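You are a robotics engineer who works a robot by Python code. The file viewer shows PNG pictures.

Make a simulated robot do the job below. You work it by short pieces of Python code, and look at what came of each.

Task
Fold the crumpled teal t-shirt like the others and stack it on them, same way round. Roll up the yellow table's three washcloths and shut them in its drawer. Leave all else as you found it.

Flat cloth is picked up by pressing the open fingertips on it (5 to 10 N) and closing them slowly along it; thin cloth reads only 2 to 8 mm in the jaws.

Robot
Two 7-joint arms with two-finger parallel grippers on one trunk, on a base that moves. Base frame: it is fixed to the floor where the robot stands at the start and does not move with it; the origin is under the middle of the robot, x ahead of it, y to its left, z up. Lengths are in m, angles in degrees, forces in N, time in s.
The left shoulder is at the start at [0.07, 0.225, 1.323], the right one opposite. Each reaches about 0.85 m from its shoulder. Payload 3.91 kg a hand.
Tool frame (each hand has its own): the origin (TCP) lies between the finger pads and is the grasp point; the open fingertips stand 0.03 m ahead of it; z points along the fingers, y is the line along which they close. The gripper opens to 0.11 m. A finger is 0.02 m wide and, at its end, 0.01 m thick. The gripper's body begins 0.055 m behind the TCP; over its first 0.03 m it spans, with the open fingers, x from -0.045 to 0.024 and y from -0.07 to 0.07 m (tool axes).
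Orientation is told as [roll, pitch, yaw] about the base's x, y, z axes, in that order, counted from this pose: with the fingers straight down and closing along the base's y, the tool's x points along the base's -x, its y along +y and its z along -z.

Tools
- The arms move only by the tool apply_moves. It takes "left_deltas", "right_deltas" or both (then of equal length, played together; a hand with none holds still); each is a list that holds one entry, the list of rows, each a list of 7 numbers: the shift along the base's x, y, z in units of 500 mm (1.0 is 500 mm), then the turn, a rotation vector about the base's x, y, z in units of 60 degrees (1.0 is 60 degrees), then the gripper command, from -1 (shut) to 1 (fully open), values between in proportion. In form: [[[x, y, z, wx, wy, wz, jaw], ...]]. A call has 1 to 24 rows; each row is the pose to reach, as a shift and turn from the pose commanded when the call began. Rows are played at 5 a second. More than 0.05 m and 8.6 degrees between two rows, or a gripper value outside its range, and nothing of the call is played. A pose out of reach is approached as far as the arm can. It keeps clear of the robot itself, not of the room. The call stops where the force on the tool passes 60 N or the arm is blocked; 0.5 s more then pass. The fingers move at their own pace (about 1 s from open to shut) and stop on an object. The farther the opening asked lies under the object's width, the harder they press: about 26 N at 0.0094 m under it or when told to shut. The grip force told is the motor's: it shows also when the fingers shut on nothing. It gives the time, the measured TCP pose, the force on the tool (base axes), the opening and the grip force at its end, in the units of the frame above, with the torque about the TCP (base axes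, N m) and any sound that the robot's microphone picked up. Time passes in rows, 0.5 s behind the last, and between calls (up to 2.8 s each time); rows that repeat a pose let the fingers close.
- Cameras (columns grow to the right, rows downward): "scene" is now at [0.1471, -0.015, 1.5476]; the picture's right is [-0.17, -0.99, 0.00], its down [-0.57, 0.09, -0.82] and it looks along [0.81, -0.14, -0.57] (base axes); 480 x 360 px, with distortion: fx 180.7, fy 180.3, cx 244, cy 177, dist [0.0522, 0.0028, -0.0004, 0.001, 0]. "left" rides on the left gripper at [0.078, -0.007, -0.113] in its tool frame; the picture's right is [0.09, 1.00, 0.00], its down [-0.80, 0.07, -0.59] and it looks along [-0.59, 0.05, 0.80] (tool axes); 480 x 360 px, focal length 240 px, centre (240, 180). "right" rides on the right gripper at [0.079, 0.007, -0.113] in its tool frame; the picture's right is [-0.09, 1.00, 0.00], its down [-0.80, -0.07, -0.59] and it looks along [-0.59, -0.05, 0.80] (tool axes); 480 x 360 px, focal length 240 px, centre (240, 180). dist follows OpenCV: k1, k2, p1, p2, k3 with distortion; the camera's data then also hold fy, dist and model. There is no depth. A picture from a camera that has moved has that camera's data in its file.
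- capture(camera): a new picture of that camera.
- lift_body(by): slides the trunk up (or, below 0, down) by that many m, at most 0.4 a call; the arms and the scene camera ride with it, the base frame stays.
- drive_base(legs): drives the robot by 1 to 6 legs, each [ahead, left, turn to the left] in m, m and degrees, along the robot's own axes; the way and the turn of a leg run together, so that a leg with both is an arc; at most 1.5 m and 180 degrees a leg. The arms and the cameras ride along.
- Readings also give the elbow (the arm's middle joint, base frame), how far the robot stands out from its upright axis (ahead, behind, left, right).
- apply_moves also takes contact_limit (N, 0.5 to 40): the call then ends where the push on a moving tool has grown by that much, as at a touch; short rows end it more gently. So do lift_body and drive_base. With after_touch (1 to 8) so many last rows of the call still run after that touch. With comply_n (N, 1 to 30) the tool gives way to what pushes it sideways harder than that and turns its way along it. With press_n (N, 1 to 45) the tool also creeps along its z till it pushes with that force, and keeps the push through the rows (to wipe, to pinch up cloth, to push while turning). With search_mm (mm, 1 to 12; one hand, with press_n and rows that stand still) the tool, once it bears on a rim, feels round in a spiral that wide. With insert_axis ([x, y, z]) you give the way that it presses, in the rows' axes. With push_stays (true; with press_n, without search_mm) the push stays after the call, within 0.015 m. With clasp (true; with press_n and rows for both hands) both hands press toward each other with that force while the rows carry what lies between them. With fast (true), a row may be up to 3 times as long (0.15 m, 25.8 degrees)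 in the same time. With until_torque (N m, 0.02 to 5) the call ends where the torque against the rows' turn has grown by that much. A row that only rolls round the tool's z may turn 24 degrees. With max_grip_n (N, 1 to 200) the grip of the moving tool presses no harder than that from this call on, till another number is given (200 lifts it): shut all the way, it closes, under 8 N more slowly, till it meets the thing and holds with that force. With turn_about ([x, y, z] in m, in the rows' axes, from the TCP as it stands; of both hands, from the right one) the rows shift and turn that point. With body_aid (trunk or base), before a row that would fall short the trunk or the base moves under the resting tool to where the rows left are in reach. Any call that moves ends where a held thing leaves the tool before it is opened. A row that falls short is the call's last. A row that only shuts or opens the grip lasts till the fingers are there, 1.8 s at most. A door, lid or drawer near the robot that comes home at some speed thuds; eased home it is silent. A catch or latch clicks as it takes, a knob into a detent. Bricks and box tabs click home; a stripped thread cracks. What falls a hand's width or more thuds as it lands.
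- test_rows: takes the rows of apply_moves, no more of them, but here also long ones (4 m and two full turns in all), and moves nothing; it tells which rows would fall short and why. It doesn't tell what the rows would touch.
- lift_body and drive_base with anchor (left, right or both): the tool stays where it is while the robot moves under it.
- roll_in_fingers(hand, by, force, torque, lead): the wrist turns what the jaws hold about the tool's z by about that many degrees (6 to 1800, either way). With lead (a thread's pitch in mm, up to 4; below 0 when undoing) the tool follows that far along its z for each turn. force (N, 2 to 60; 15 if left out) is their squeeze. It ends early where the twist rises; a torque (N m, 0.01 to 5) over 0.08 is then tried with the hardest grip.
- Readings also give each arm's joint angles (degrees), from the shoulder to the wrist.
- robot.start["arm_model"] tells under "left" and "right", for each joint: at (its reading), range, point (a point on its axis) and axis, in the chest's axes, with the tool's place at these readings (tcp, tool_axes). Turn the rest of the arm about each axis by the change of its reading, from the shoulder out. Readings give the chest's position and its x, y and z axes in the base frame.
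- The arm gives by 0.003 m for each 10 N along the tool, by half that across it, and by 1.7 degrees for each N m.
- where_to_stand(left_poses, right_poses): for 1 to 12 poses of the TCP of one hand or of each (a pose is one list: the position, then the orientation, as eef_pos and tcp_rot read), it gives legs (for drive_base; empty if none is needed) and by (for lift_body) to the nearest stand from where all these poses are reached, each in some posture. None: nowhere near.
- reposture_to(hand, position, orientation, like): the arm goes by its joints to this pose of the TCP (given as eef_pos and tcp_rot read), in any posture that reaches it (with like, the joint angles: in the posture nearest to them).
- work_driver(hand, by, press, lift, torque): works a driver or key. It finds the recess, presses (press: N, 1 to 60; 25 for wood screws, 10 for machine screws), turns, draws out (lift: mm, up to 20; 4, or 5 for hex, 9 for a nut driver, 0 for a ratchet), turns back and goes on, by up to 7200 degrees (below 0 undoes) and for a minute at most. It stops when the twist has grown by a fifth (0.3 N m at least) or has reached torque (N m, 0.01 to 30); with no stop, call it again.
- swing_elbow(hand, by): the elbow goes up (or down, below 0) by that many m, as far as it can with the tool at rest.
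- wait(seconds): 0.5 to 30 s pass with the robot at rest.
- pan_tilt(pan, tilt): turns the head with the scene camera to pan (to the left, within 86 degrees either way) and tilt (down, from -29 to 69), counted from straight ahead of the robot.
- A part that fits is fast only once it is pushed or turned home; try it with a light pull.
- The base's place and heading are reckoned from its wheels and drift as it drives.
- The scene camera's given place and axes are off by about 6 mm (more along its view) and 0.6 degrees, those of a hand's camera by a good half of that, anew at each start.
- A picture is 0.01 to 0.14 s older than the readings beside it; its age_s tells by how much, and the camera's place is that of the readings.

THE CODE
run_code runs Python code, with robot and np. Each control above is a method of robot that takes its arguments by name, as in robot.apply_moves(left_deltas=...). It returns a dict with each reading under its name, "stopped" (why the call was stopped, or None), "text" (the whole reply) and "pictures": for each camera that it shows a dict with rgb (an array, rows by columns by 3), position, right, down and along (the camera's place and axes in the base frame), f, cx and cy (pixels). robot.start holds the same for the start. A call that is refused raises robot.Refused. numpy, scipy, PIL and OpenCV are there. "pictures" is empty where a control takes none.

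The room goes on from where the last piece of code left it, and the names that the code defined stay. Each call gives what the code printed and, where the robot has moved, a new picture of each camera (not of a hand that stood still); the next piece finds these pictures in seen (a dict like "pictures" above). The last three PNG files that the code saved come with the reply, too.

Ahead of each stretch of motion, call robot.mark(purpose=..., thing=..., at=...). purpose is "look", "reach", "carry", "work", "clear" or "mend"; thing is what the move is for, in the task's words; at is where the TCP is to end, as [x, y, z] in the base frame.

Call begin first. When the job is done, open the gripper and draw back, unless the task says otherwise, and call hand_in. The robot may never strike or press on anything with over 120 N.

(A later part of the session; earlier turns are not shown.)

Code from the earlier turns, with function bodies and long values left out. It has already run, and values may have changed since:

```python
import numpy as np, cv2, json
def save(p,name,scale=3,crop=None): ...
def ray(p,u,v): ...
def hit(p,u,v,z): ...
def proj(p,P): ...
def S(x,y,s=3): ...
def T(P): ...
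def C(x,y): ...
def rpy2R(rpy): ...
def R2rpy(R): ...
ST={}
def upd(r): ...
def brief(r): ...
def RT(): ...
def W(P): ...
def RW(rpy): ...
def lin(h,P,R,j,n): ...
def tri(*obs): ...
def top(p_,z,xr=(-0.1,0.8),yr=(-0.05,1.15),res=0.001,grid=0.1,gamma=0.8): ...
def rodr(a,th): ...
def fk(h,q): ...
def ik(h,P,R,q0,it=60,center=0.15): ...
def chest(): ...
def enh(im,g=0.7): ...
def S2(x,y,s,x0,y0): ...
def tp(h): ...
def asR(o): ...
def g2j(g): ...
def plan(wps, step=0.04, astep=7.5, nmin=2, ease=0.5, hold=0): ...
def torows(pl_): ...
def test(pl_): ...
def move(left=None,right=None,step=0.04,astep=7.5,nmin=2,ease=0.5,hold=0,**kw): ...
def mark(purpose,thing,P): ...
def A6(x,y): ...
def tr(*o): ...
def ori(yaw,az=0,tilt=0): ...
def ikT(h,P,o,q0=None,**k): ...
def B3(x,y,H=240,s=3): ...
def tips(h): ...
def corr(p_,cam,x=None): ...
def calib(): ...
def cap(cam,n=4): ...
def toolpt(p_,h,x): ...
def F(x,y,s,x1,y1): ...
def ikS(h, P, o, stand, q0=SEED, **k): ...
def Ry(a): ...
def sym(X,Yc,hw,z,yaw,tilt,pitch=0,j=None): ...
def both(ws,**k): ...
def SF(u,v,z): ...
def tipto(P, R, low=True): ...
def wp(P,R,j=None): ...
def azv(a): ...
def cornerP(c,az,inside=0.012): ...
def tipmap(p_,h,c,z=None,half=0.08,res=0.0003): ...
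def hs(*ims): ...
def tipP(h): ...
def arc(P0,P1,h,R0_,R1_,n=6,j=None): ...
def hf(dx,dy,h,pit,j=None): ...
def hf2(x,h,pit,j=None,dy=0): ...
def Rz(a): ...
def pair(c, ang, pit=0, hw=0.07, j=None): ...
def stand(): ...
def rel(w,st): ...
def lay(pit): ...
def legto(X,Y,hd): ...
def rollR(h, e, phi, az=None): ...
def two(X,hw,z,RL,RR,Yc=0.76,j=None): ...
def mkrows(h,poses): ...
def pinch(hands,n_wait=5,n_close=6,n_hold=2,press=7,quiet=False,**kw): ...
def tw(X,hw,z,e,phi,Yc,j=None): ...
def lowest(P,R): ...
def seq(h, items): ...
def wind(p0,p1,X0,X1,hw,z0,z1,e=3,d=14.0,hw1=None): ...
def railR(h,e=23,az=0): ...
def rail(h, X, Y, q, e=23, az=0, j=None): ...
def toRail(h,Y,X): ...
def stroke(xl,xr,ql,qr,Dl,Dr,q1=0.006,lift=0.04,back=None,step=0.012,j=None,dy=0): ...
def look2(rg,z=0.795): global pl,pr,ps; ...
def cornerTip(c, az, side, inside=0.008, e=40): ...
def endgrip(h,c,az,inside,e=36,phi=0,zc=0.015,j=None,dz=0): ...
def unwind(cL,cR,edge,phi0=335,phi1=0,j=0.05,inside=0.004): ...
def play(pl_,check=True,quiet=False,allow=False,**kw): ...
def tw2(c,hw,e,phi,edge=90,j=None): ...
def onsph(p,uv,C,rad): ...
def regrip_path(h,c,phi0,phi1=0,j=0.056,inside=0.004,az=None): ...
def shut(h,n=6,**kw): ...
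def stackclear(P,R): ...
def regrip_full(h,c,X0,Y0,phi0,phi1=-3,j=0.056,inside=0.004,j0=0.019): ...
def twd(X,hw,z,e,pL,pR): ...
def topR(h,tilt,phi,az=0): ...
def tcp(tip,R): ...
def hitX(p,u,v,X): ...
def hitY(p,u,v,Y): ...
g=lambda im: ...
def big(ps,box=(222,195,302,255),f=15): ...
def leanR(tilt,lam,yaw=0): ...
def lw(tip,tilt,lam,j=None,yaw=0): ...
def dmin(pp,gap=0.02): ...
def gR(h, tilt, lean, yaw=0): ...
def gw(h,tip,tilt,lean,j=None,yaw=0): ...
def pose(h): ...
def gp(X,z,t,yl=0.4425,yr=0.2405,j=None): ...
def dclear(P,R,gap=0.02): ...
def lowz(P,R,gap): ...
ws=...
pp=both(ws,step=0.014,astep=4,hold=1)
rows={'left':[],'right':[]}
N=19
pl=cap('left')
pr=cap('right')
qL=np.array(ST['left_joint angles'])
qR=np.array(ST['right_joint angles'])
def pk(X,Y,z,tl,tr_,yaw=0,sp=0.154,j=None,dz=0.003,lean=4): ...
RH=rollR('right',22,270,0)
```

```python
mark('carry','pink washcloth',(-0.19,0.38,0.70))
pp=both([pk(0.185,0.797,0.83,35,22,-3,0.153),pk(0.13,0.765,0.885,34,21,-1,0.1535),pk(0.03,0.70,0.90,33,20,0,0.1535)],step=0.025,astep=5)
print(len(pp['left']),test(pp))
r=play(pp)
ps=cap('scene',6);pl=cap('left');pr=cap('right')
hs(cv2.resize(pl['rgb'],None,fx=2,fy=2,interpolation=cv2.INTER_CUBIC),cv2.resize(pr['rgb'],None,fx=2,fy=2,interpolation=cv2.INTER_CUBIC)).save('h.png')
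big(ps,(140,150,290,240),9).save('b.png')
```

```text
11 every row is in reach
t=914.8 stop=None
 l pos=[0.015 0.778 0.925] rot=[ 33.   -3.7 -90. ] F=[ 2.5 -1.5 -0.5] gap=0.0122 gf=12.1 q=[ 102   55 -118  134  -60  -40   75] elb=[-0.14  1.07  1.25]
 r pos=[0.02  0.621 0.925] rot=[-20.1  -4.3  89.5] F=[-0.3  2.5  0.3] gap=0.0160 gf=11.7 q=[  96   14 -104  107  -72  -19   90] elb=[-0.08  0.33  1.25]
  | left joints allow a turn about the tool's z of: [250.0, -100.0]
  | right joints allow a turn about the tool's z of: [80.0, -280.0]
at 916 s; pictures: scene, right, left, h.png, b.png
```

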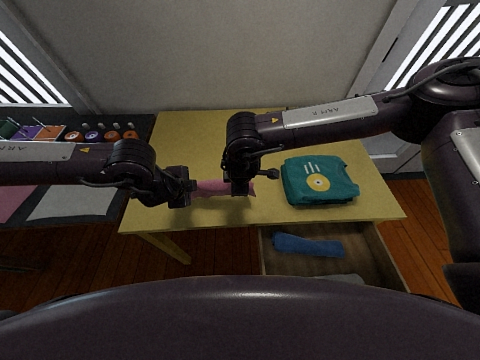

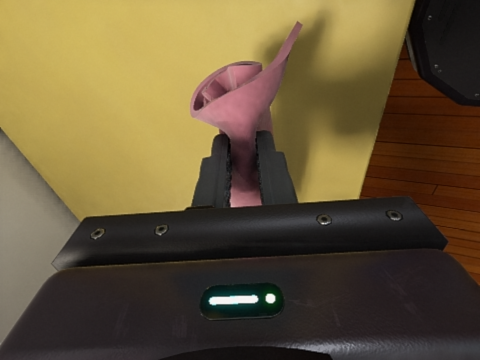

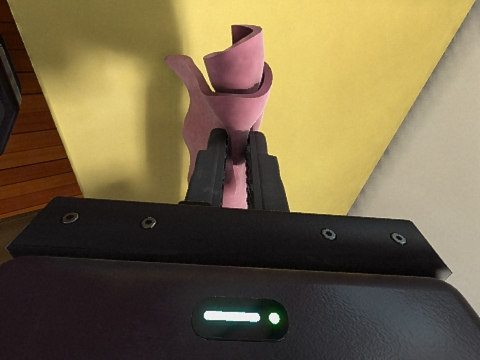

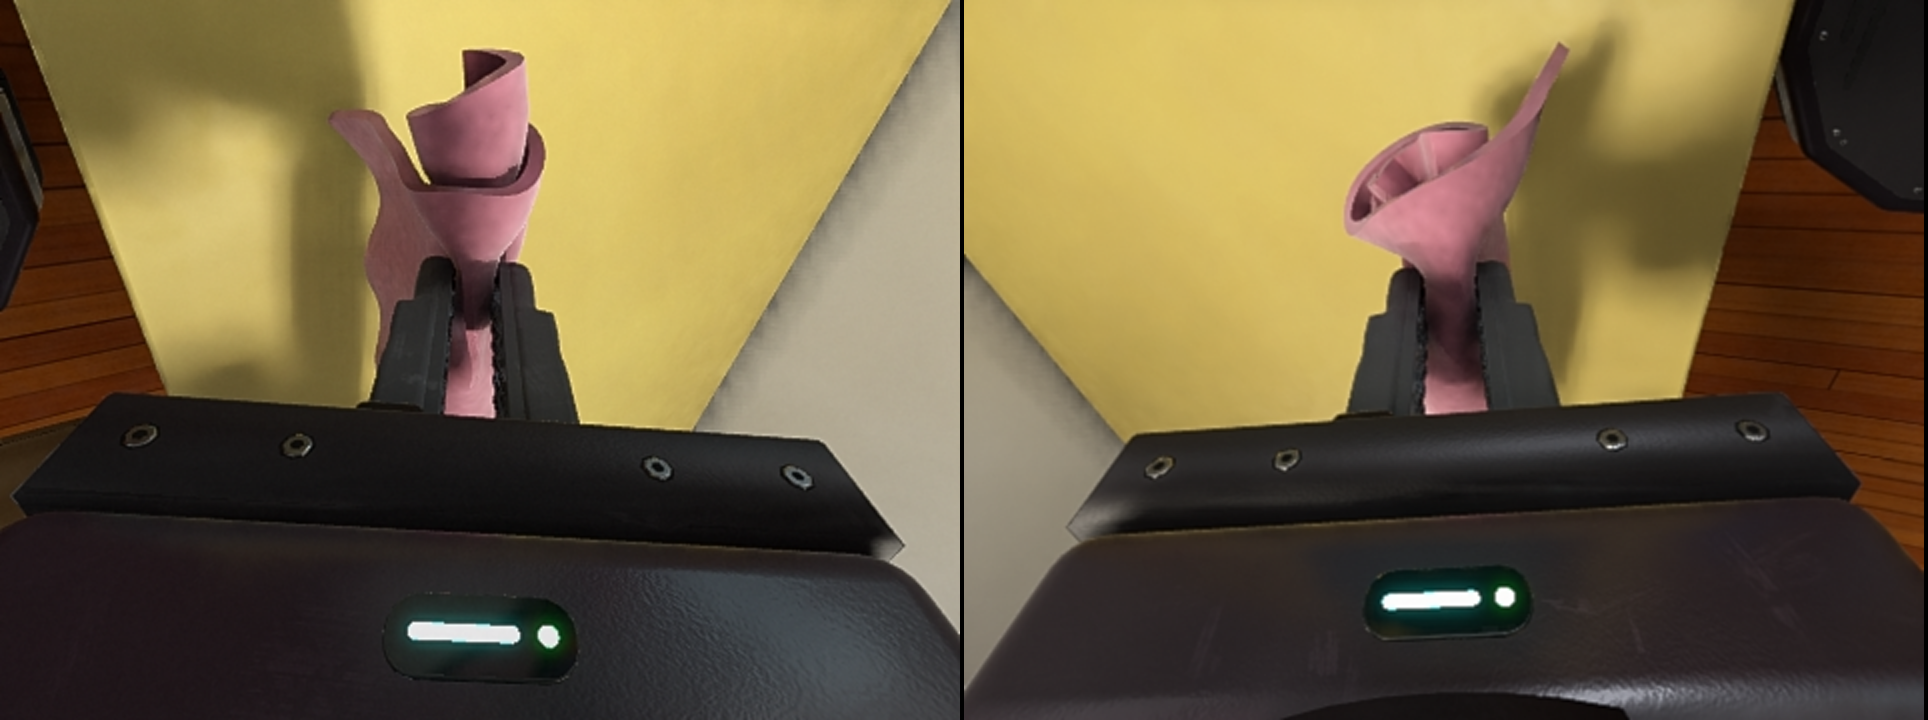

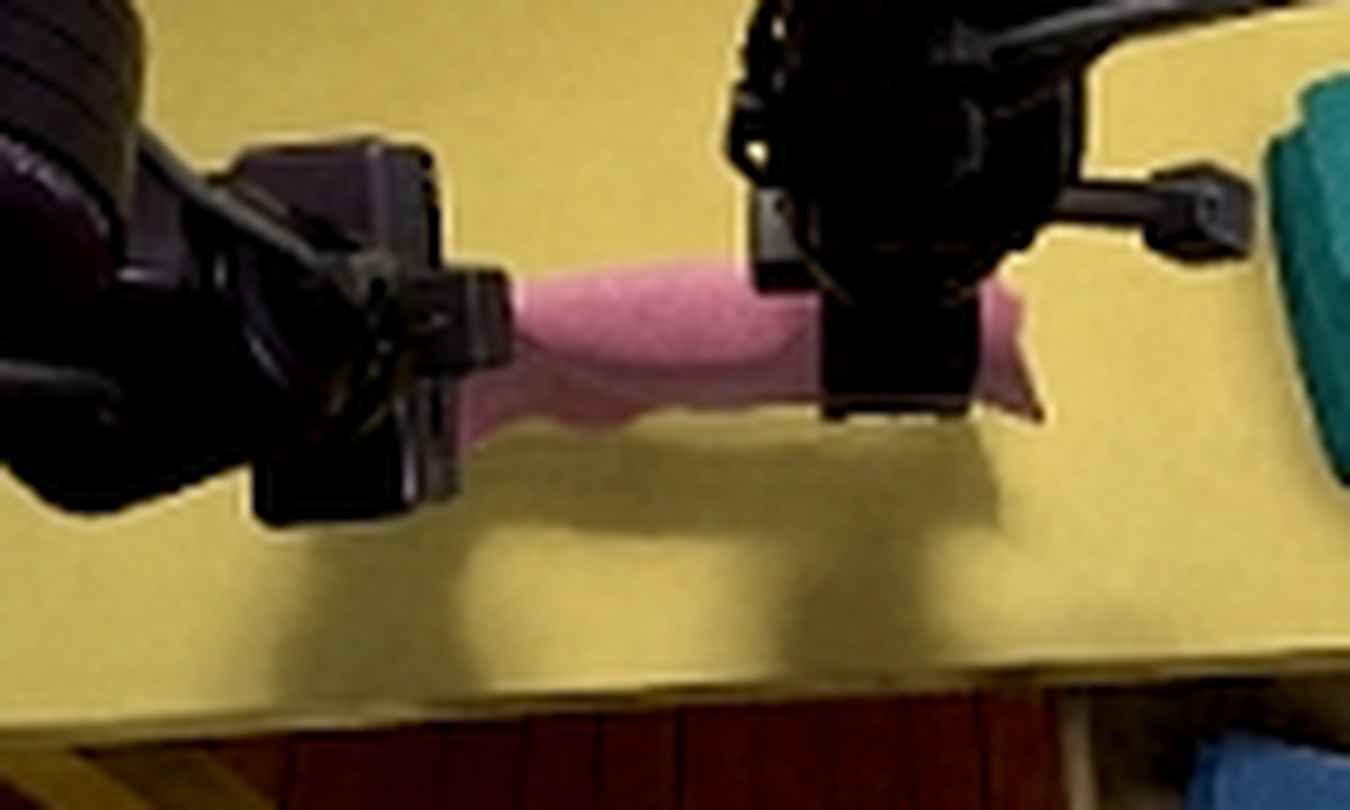

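```python
leg=legto(-0.56,0.46,-3.14);print(leg)
r=upd(robot.drive_base(legs=[leg]));brief(r);print(stand())
ps=cap('scene',6);pl=cap('left');pr=cap('right')
save(ps,'s.png',3)
hs(top(ps,0.78,(-0.42,0.1),(-0.05,1.1),0.0008,0.05,0.7)).save('m.png')
hs(top(ps,0.675,(-0.34,-0.04),(0.12,0.58),0.0007,0.05,0.6),top(pr,0.675,(-0.34,-0.04),(0.12,0.58),0.0007,0.05),top(pl,0.675,(-0.34,-0.04),(0.12,0.58),0.0007,0.05)).save('m2.png')
```

```text
[-0.1294693382060469, -0.17235897998448768, -0.0025648769659691872]
t=917.8 stop=None
 l pos=[-0.124  0.612  0.925] rot=[ 33.   -3.7 -90. ] F=[ 3.8 -2.7  1.4] gap=0.0122 gf=12.8 q=[ 102   55 -119  134  -60  -40   75] elb=[-0.28  0.9   1.25]
 r pos=[-0.118  0.455  0.925] rot=[-20.   -4.4  89.7] F=[-0.2  1.4  0. ] gap=0.0160 gf=12.9 q=[  96   14 -104  107  -72  -19   90] elb=[-0.22  0.16  1.25]
(np.float64(-0.5599965757507904), np.float64(0.4578344755306135), np.float64(1.2219), np.float64(-3.43743512303403))
at 918 s; pictures: scene, right, left, s.png, m.png, m2.png
```

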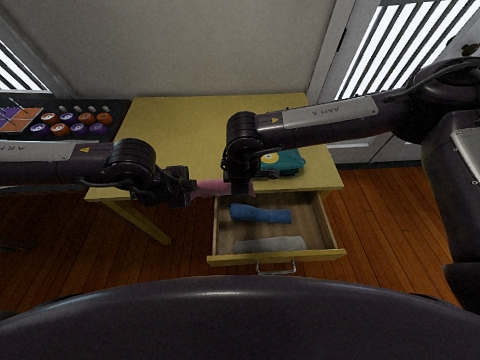

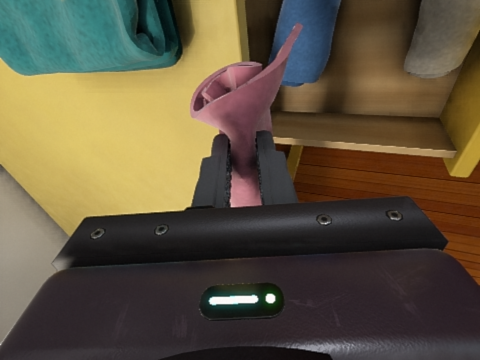

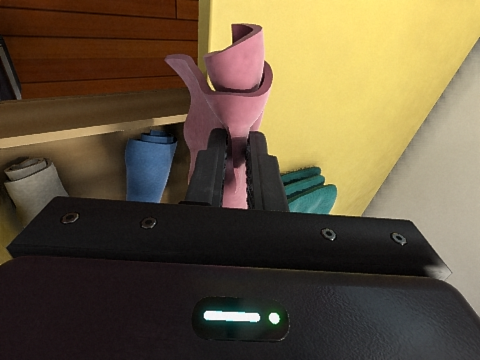

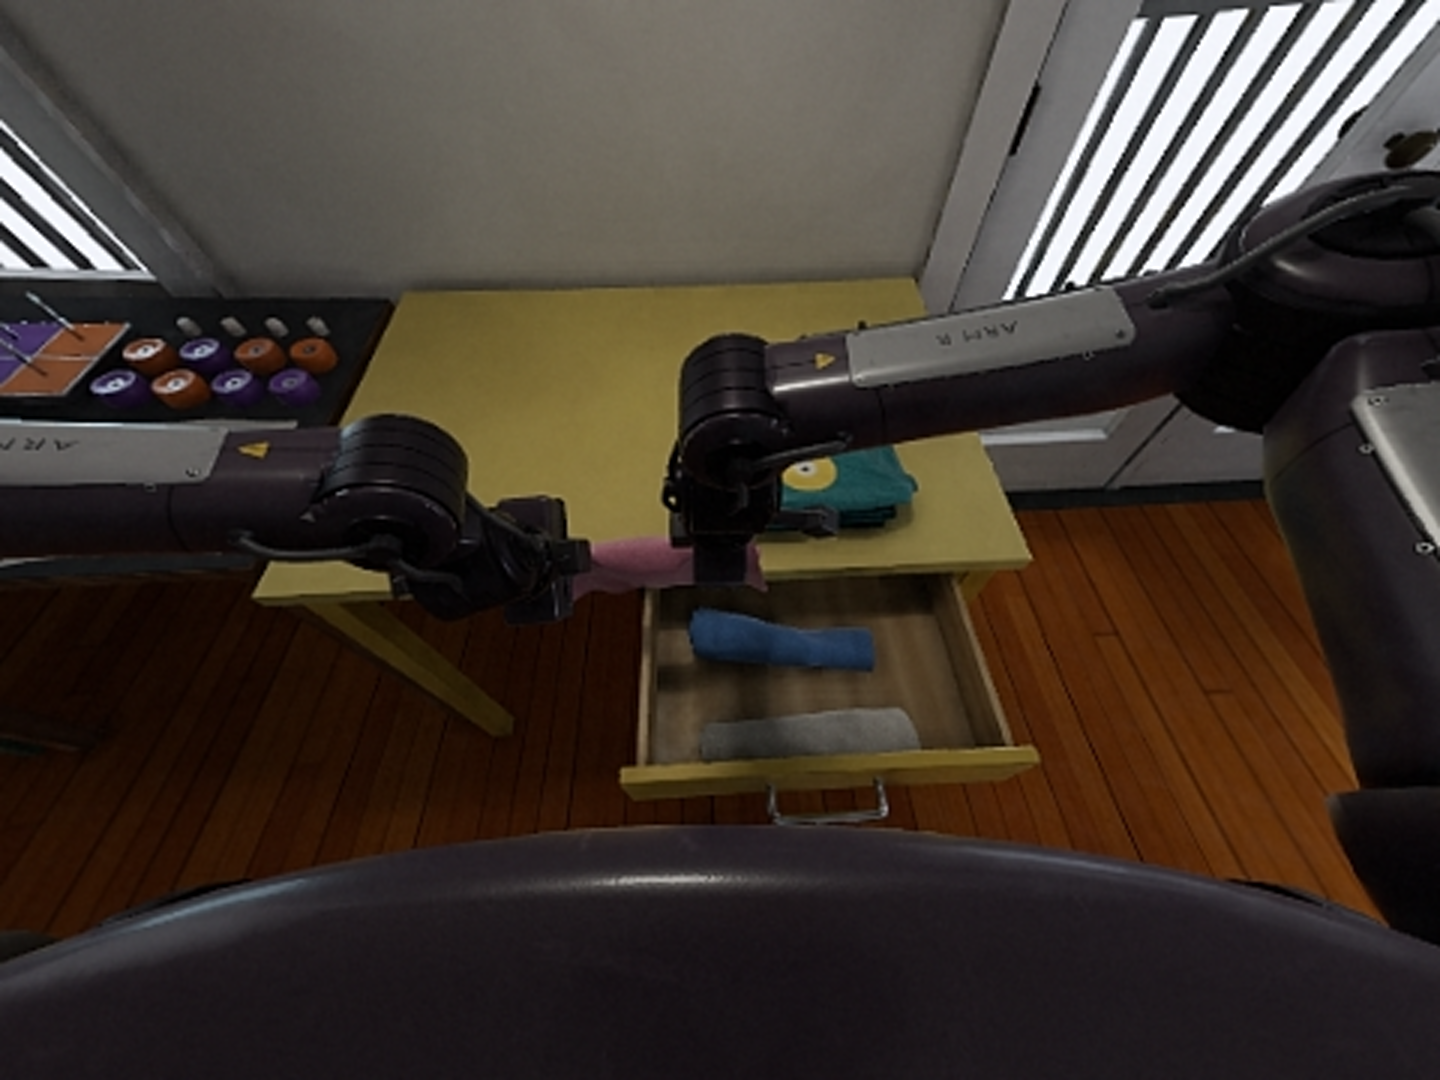

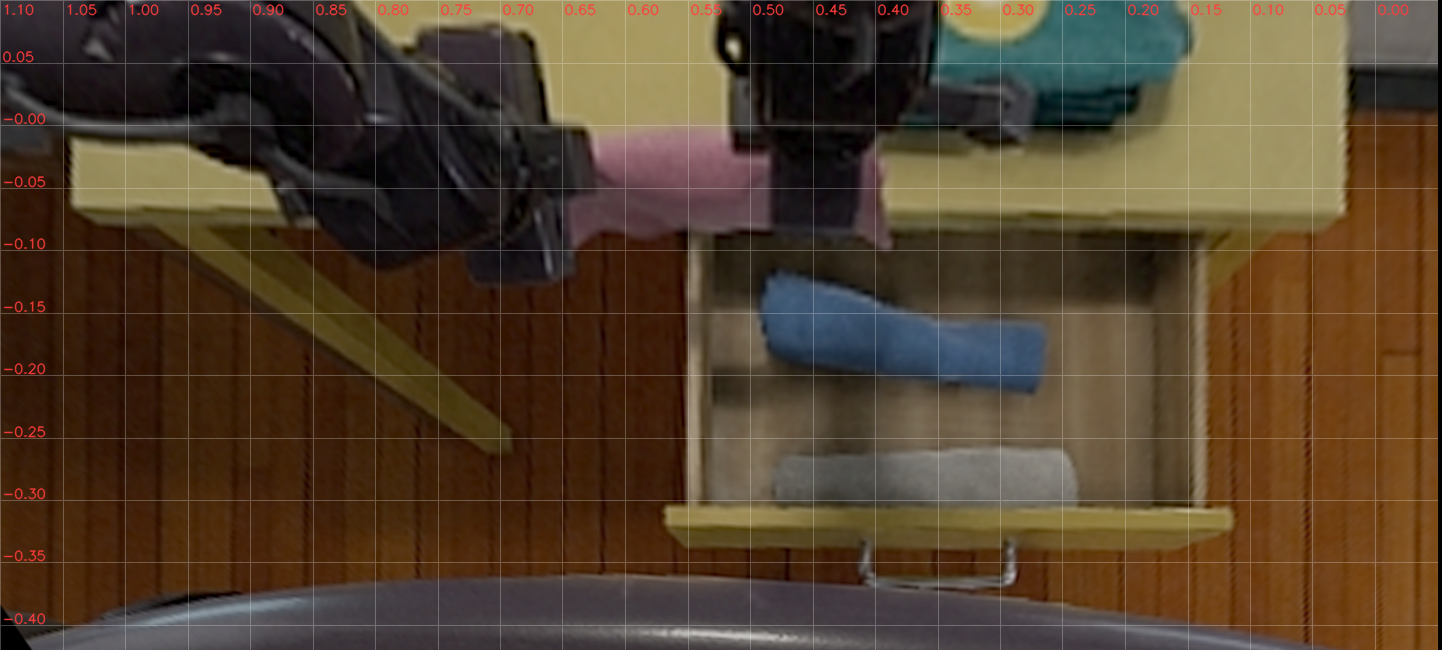

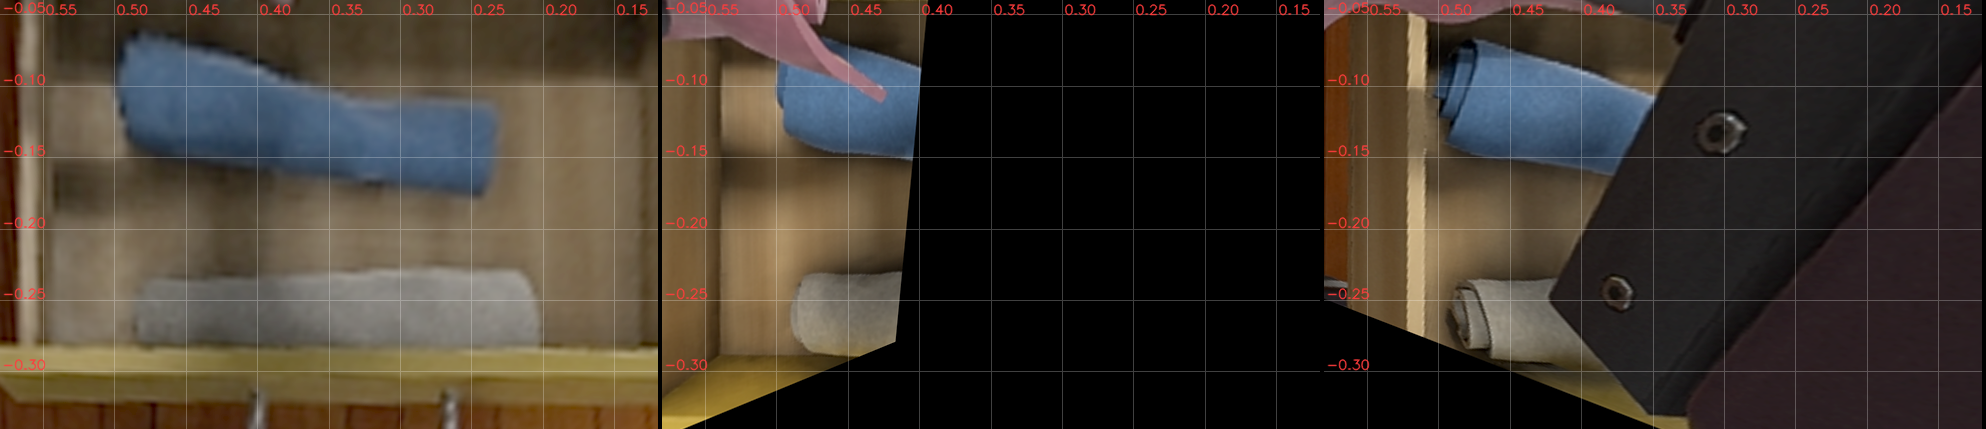

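```python
pp=both([pk(-0.122,0.44,0.86,33,22,0,0.1535),pk(-0.118,0.385,0.80,34,26,0,0.1535),pk(-0.114,0.378,0.762,35,29,0,0.1535)],step=0.025,astep=5)
print(len(pp['left']),test(pp),dmin(pp),dmin({'left':pp['right']}))
r=play(pp)
ps=cap('scene',6);pl=cap('left');pr=cap('right')
hs(cv2.resize(pl['rgb'],None,fx=2,fy=2,interpolation=cv2.INTER_CUBIC),cv2.resize(pr['rgb'],None,fx=2,fy=2,interpolation=cv2.INTER_CUBIC)).save('h.png')
big(ps,(200,175,345,270),9).save('b.png')
```

```text
10 every row is in reach {'front': 0.094, 'left': 0.079, 'right': 0.291, 'top': 0.03} {'front': 0.102, 'left': 0.169, 'right': 0.132, 'top': 0.029}
t=920.4 stop=None
 l pos=[-0.132  0.454  0.789] rot=[ 34.9  -3.8 -90.3] F=[ 3.1 -2.1 -0.2] gap=0.0119 gf=12.0 q=[  81   13 -122  104  -55  -52   92] elb=[-0.19  0.71  1.17]
 r pos=[-0.129  0.298  0.786] rot=[-29.2  -4.   90.1] F=[-3.2  0.8 -0.1] gap=0.0146 gf=12.3 q=[  83   42 -125  113  -32  -43   53] elb=[-0.29  0.03  1.18]
  | left joints allow a turn about the tool's z of: [290.0, -280.0]
  | right joints allow a turn about the tool's z of: [280.0, -240.0]
at 921 s; pictures: scene, right, left, h.png, b.png
```

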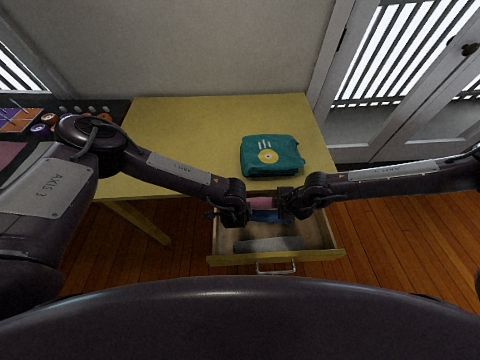

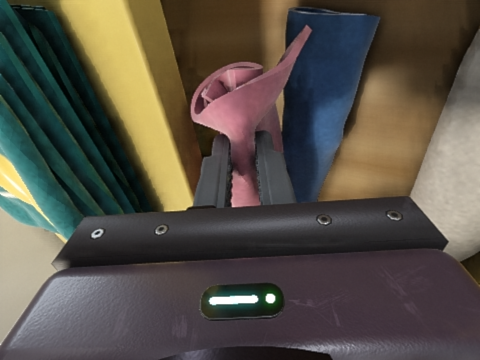

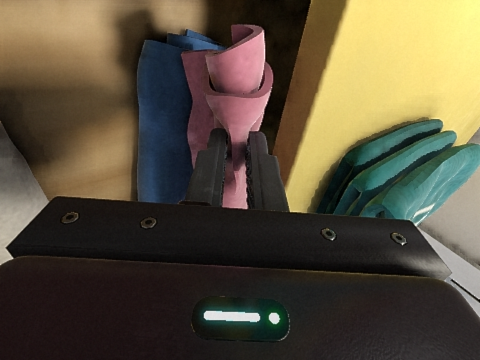

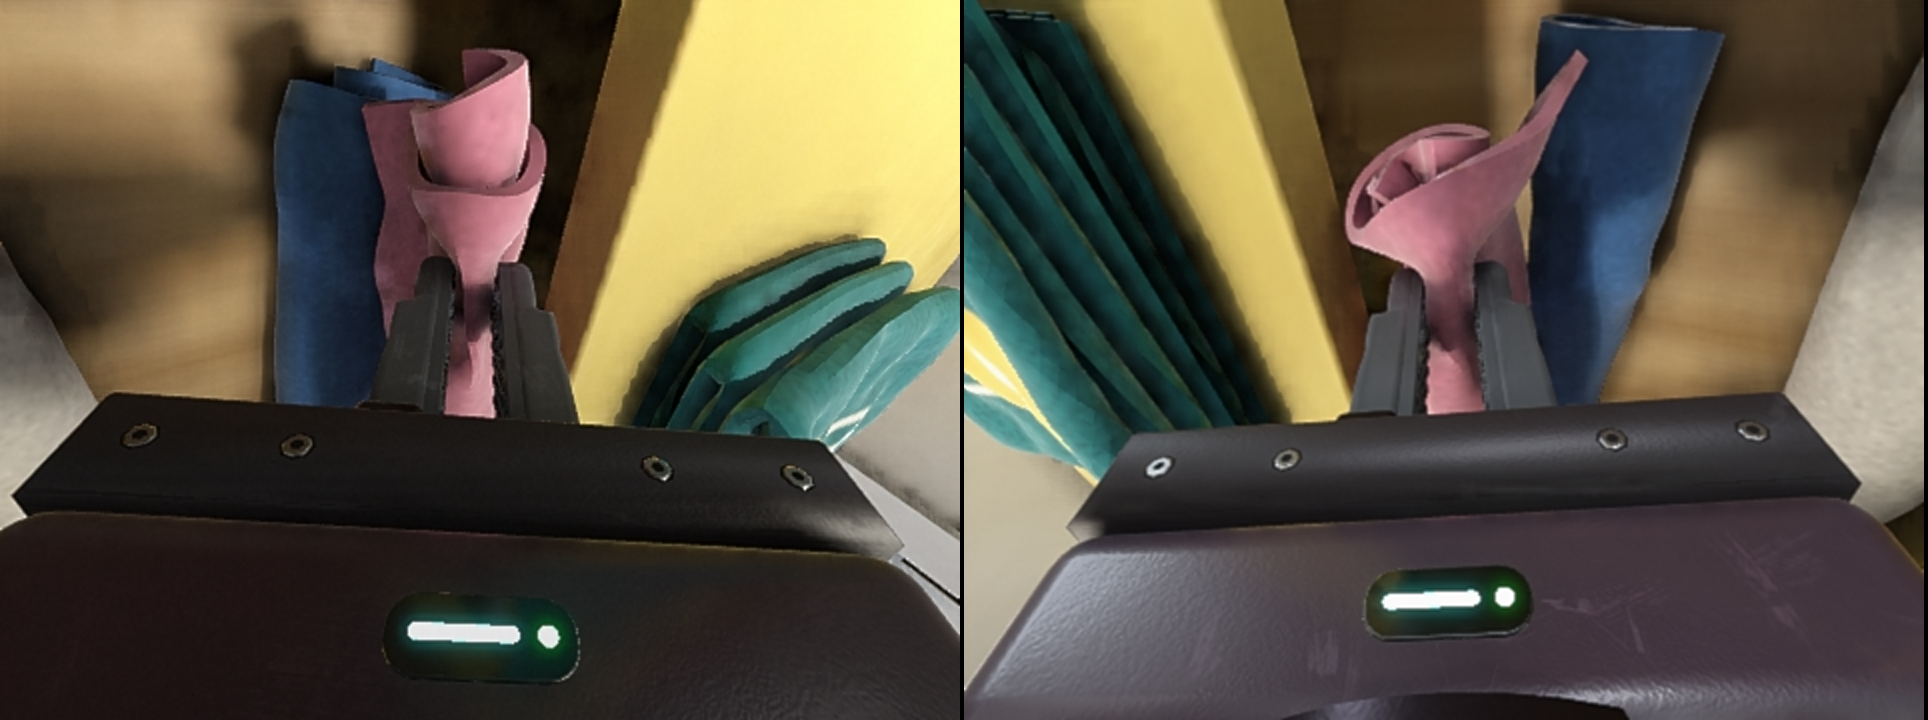

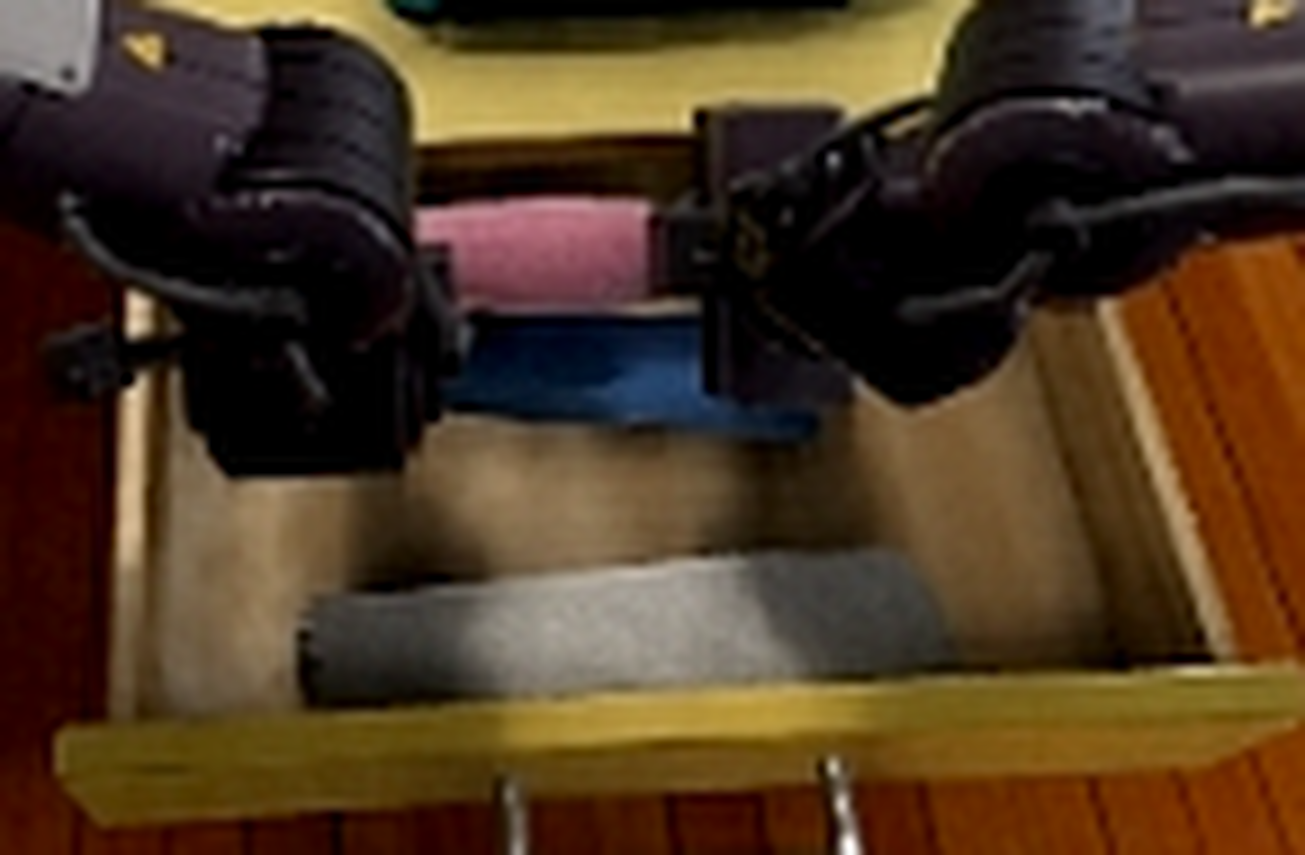

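```python
for z in(0.69,0.70,0.71,0.72,0.73,0.74): print(z,np.round(T(hit(pl,182,52,z)),3),np.round(T(hit(pl,188,140,z)),3),np.round(T(hit(pr,309,26,z)),3))
print(tipP('left'),tipP('right'))
```

```text
0.69 [-0.119  0.488  0.69 ] [-0.115  0.413  0.69 ] [-0.134  0.245  0.69 ]
0.7 [-0.123  0.49   0.7  ] [-0.12  0.42  0.7 ] [-0.137  0.243  0.7  ]
0.71 [-0.127  0.493  0.71 ] [-0.124  0.427  0.71 ] [-0.14   0.242  0.71 ]
0.72 [-0.132  0.495  0.72 ] [-0.129  0.433  0.72 ] [-0.143  0.24   0.72 ]
0.73 [-0.136  0.498  0.73 ] [-0.133  0.44   0.73 ] [-0.146  0.238  0.73 ]
0.74 [-0.14  0.5   0.74] [-0.138  0.447  0.74 ] [-0.149  0.237  0.74 ]
[-0.114  0.452  0.764] [-0.115  0.3    0.76 ]
at 921 s; pictures: none, as the robot has not moved
```

```python
Lw=[(-0.122,0.459,0.752,35),(-0.140,0.461,0.735,33),(-0.165,0.461,0.717,22),(-0.190,0.460,0.698,6)]
Rw=[(-0.114,0.306,0.738,35),(-0.126,0.3085,0.718,38),(-0.160,0.308,0.709,32),(-0.192,0.307,0.698,19)]
ws=[(gw('left',a[:3],a[3],4),gw('right',b[:3],b[3],4)) for a,b in zip(Lw,Rw)]
pp=both(ws,step=0.011,astep=4)
print(len(pp['left']),test(pp),dmin(pp),dmin({'left':pp['right']}))
r=play(pp)
ps=cap('scene',6);pl=cap('left');pr=cap('right')
hs(cv2.resize(g(pl['rgb']),None,fx=2,fy=2,interpolation=cv2.INTER_CUBIC),cv2.resize(g(pr['rgb']),None,fx=2,fy=2,interpolation=cv2.INTER_CUBIC)).save('h.png')
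big(ps,(200,175,345,270),9).save('b.png')
```

```text
13 every row is in reach {'front': 0.043, 'left': 0.06, 'right': 0.29, 'top': 0.031} {'front': 0.02, 'left': 0.192, 'right': 0.093, 'top': 0.029}
t=924.0 stop=None
 l pos=[-0.193  0.463  0.728] rot=[  6.2  -4.2 -89.4] F=[ 1.6 -2.   0.5] gap=0.0112 gf=12.4 q=[  76   16 -121   97  -52  -23   82] elb=[-0.2   0.73  1.14]
 r pos=[-0.201  0.306  0.727] rot=[-18.9  -4.   90. ] F=[-0.1  0.3  1.9] gap=0.0139 gf=12.7 q=[  66   44 -115  111  -36  -44   48] elb=[-0.31  0.02  1.12]
  | left joints allow a turn about the tool's z of: [270.0, -290.0]
  | right joints allow a turn about the tool's z of: [280.0, -240.0]
at 924 s; pictures: scene, right, left, h.png, b.png
```

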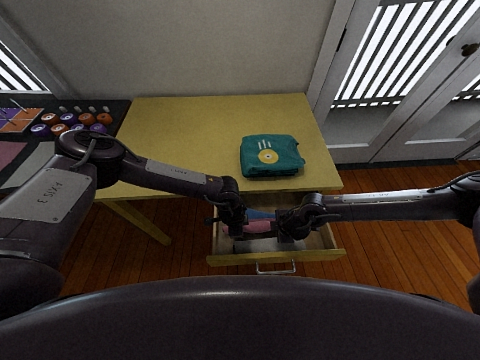

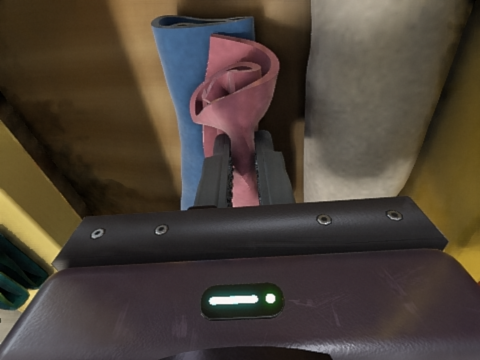

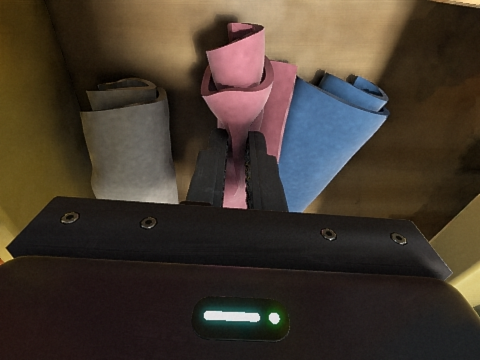

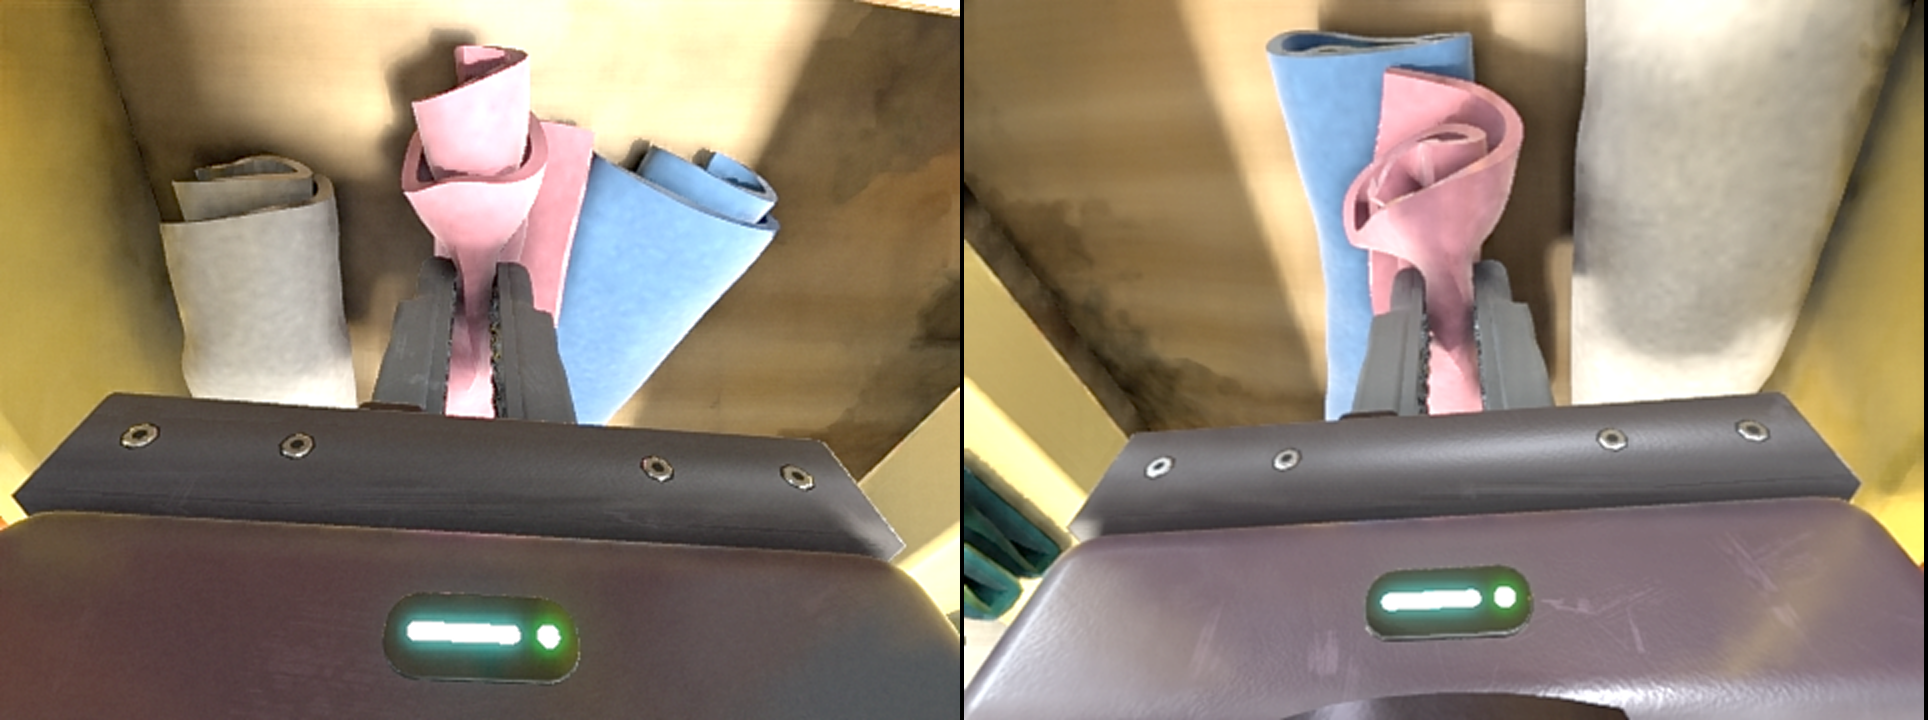

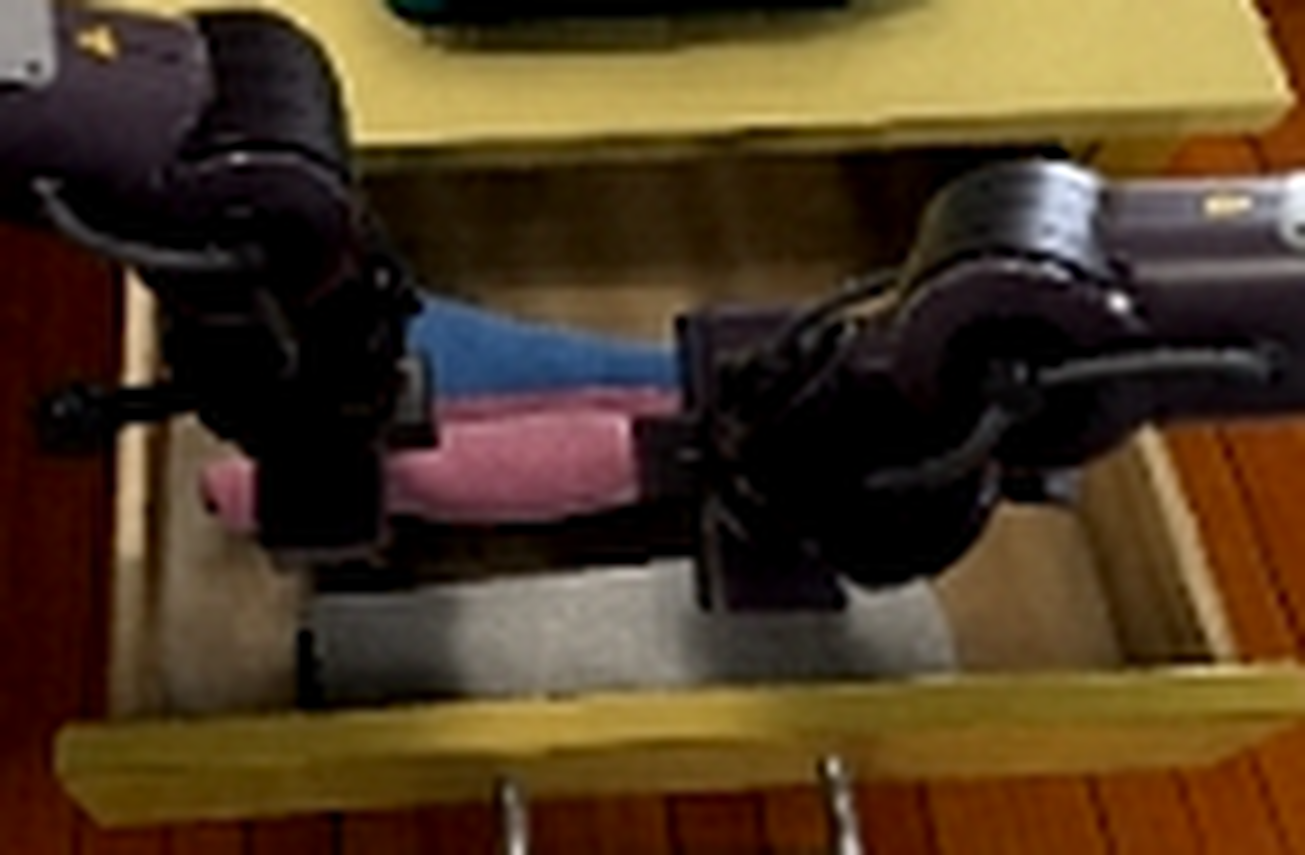

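```python
Lw=[(-0.196,0.460,0.684,-5),(-0.197,0.4595,0.670,-15)]
Rw=[(-0.199,0.307,0.684,11),(-0.201,0.3075,0.670,3)]
ws=[(gw('left',a[:3],a[3],4),gw('right',b[:3],b[3],4)) for a,b in zip(Lw,Rw)]
pp=both(ws,step=0.009,astep=4)
print(len(pp['left']),test(pp),dmin(pp),dmin({'left':pp['right']}))
r=play(pp)
ps=cap('scene',6);pl=cap('left');pr=cap('right')
hs(cv2.resize(g(pl['rgb']),None,fx=2,fy=2,interpolation=cv2.INTER_CUBIC),cv2.resize(g(pr['rgb']),None,fx=2,fy=2,interpolation=cv2.INTER_CUBIC)).save('h.png')
big(ps,(200,175,345,270),9).save('b.png')
```

```text
6 every row is in reach {'front': 0.044, 'left': 0.032, 'right': 0.292, 'top': 0.039} {'front': 0.02, 'left': 0.196, 'right': 0.081, 'top': 0.076}
t=925.6 stop=None
 l pos=[-0.188  0.461  0.705] rot=[-15.2  -4.1 -90. ] F=[-0.7  1.3 17.1] gap=0.0112 gf=12.3 q=[  72   11 -118   77  -57    6   70] elb=[-0.2   0.7   1.12]
 r pos=[-0.202  0.307  0.706] rot=[-3.6 -4.1 90.1] F=[-1.6  1.7 14.2] gap=0.0133 gf=11.8 q=[  65   38 -110  100  -51  -25   52] elb=[-0.29  0.05  1.11]
  | left joints allow a turn about the tool's z of: [260.0, -120.0]
  | right joints allow a turn about the tool's z of: [300.0, -240.0]
at 926 s; pictures: scene, right, left, h.png, b.png
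```

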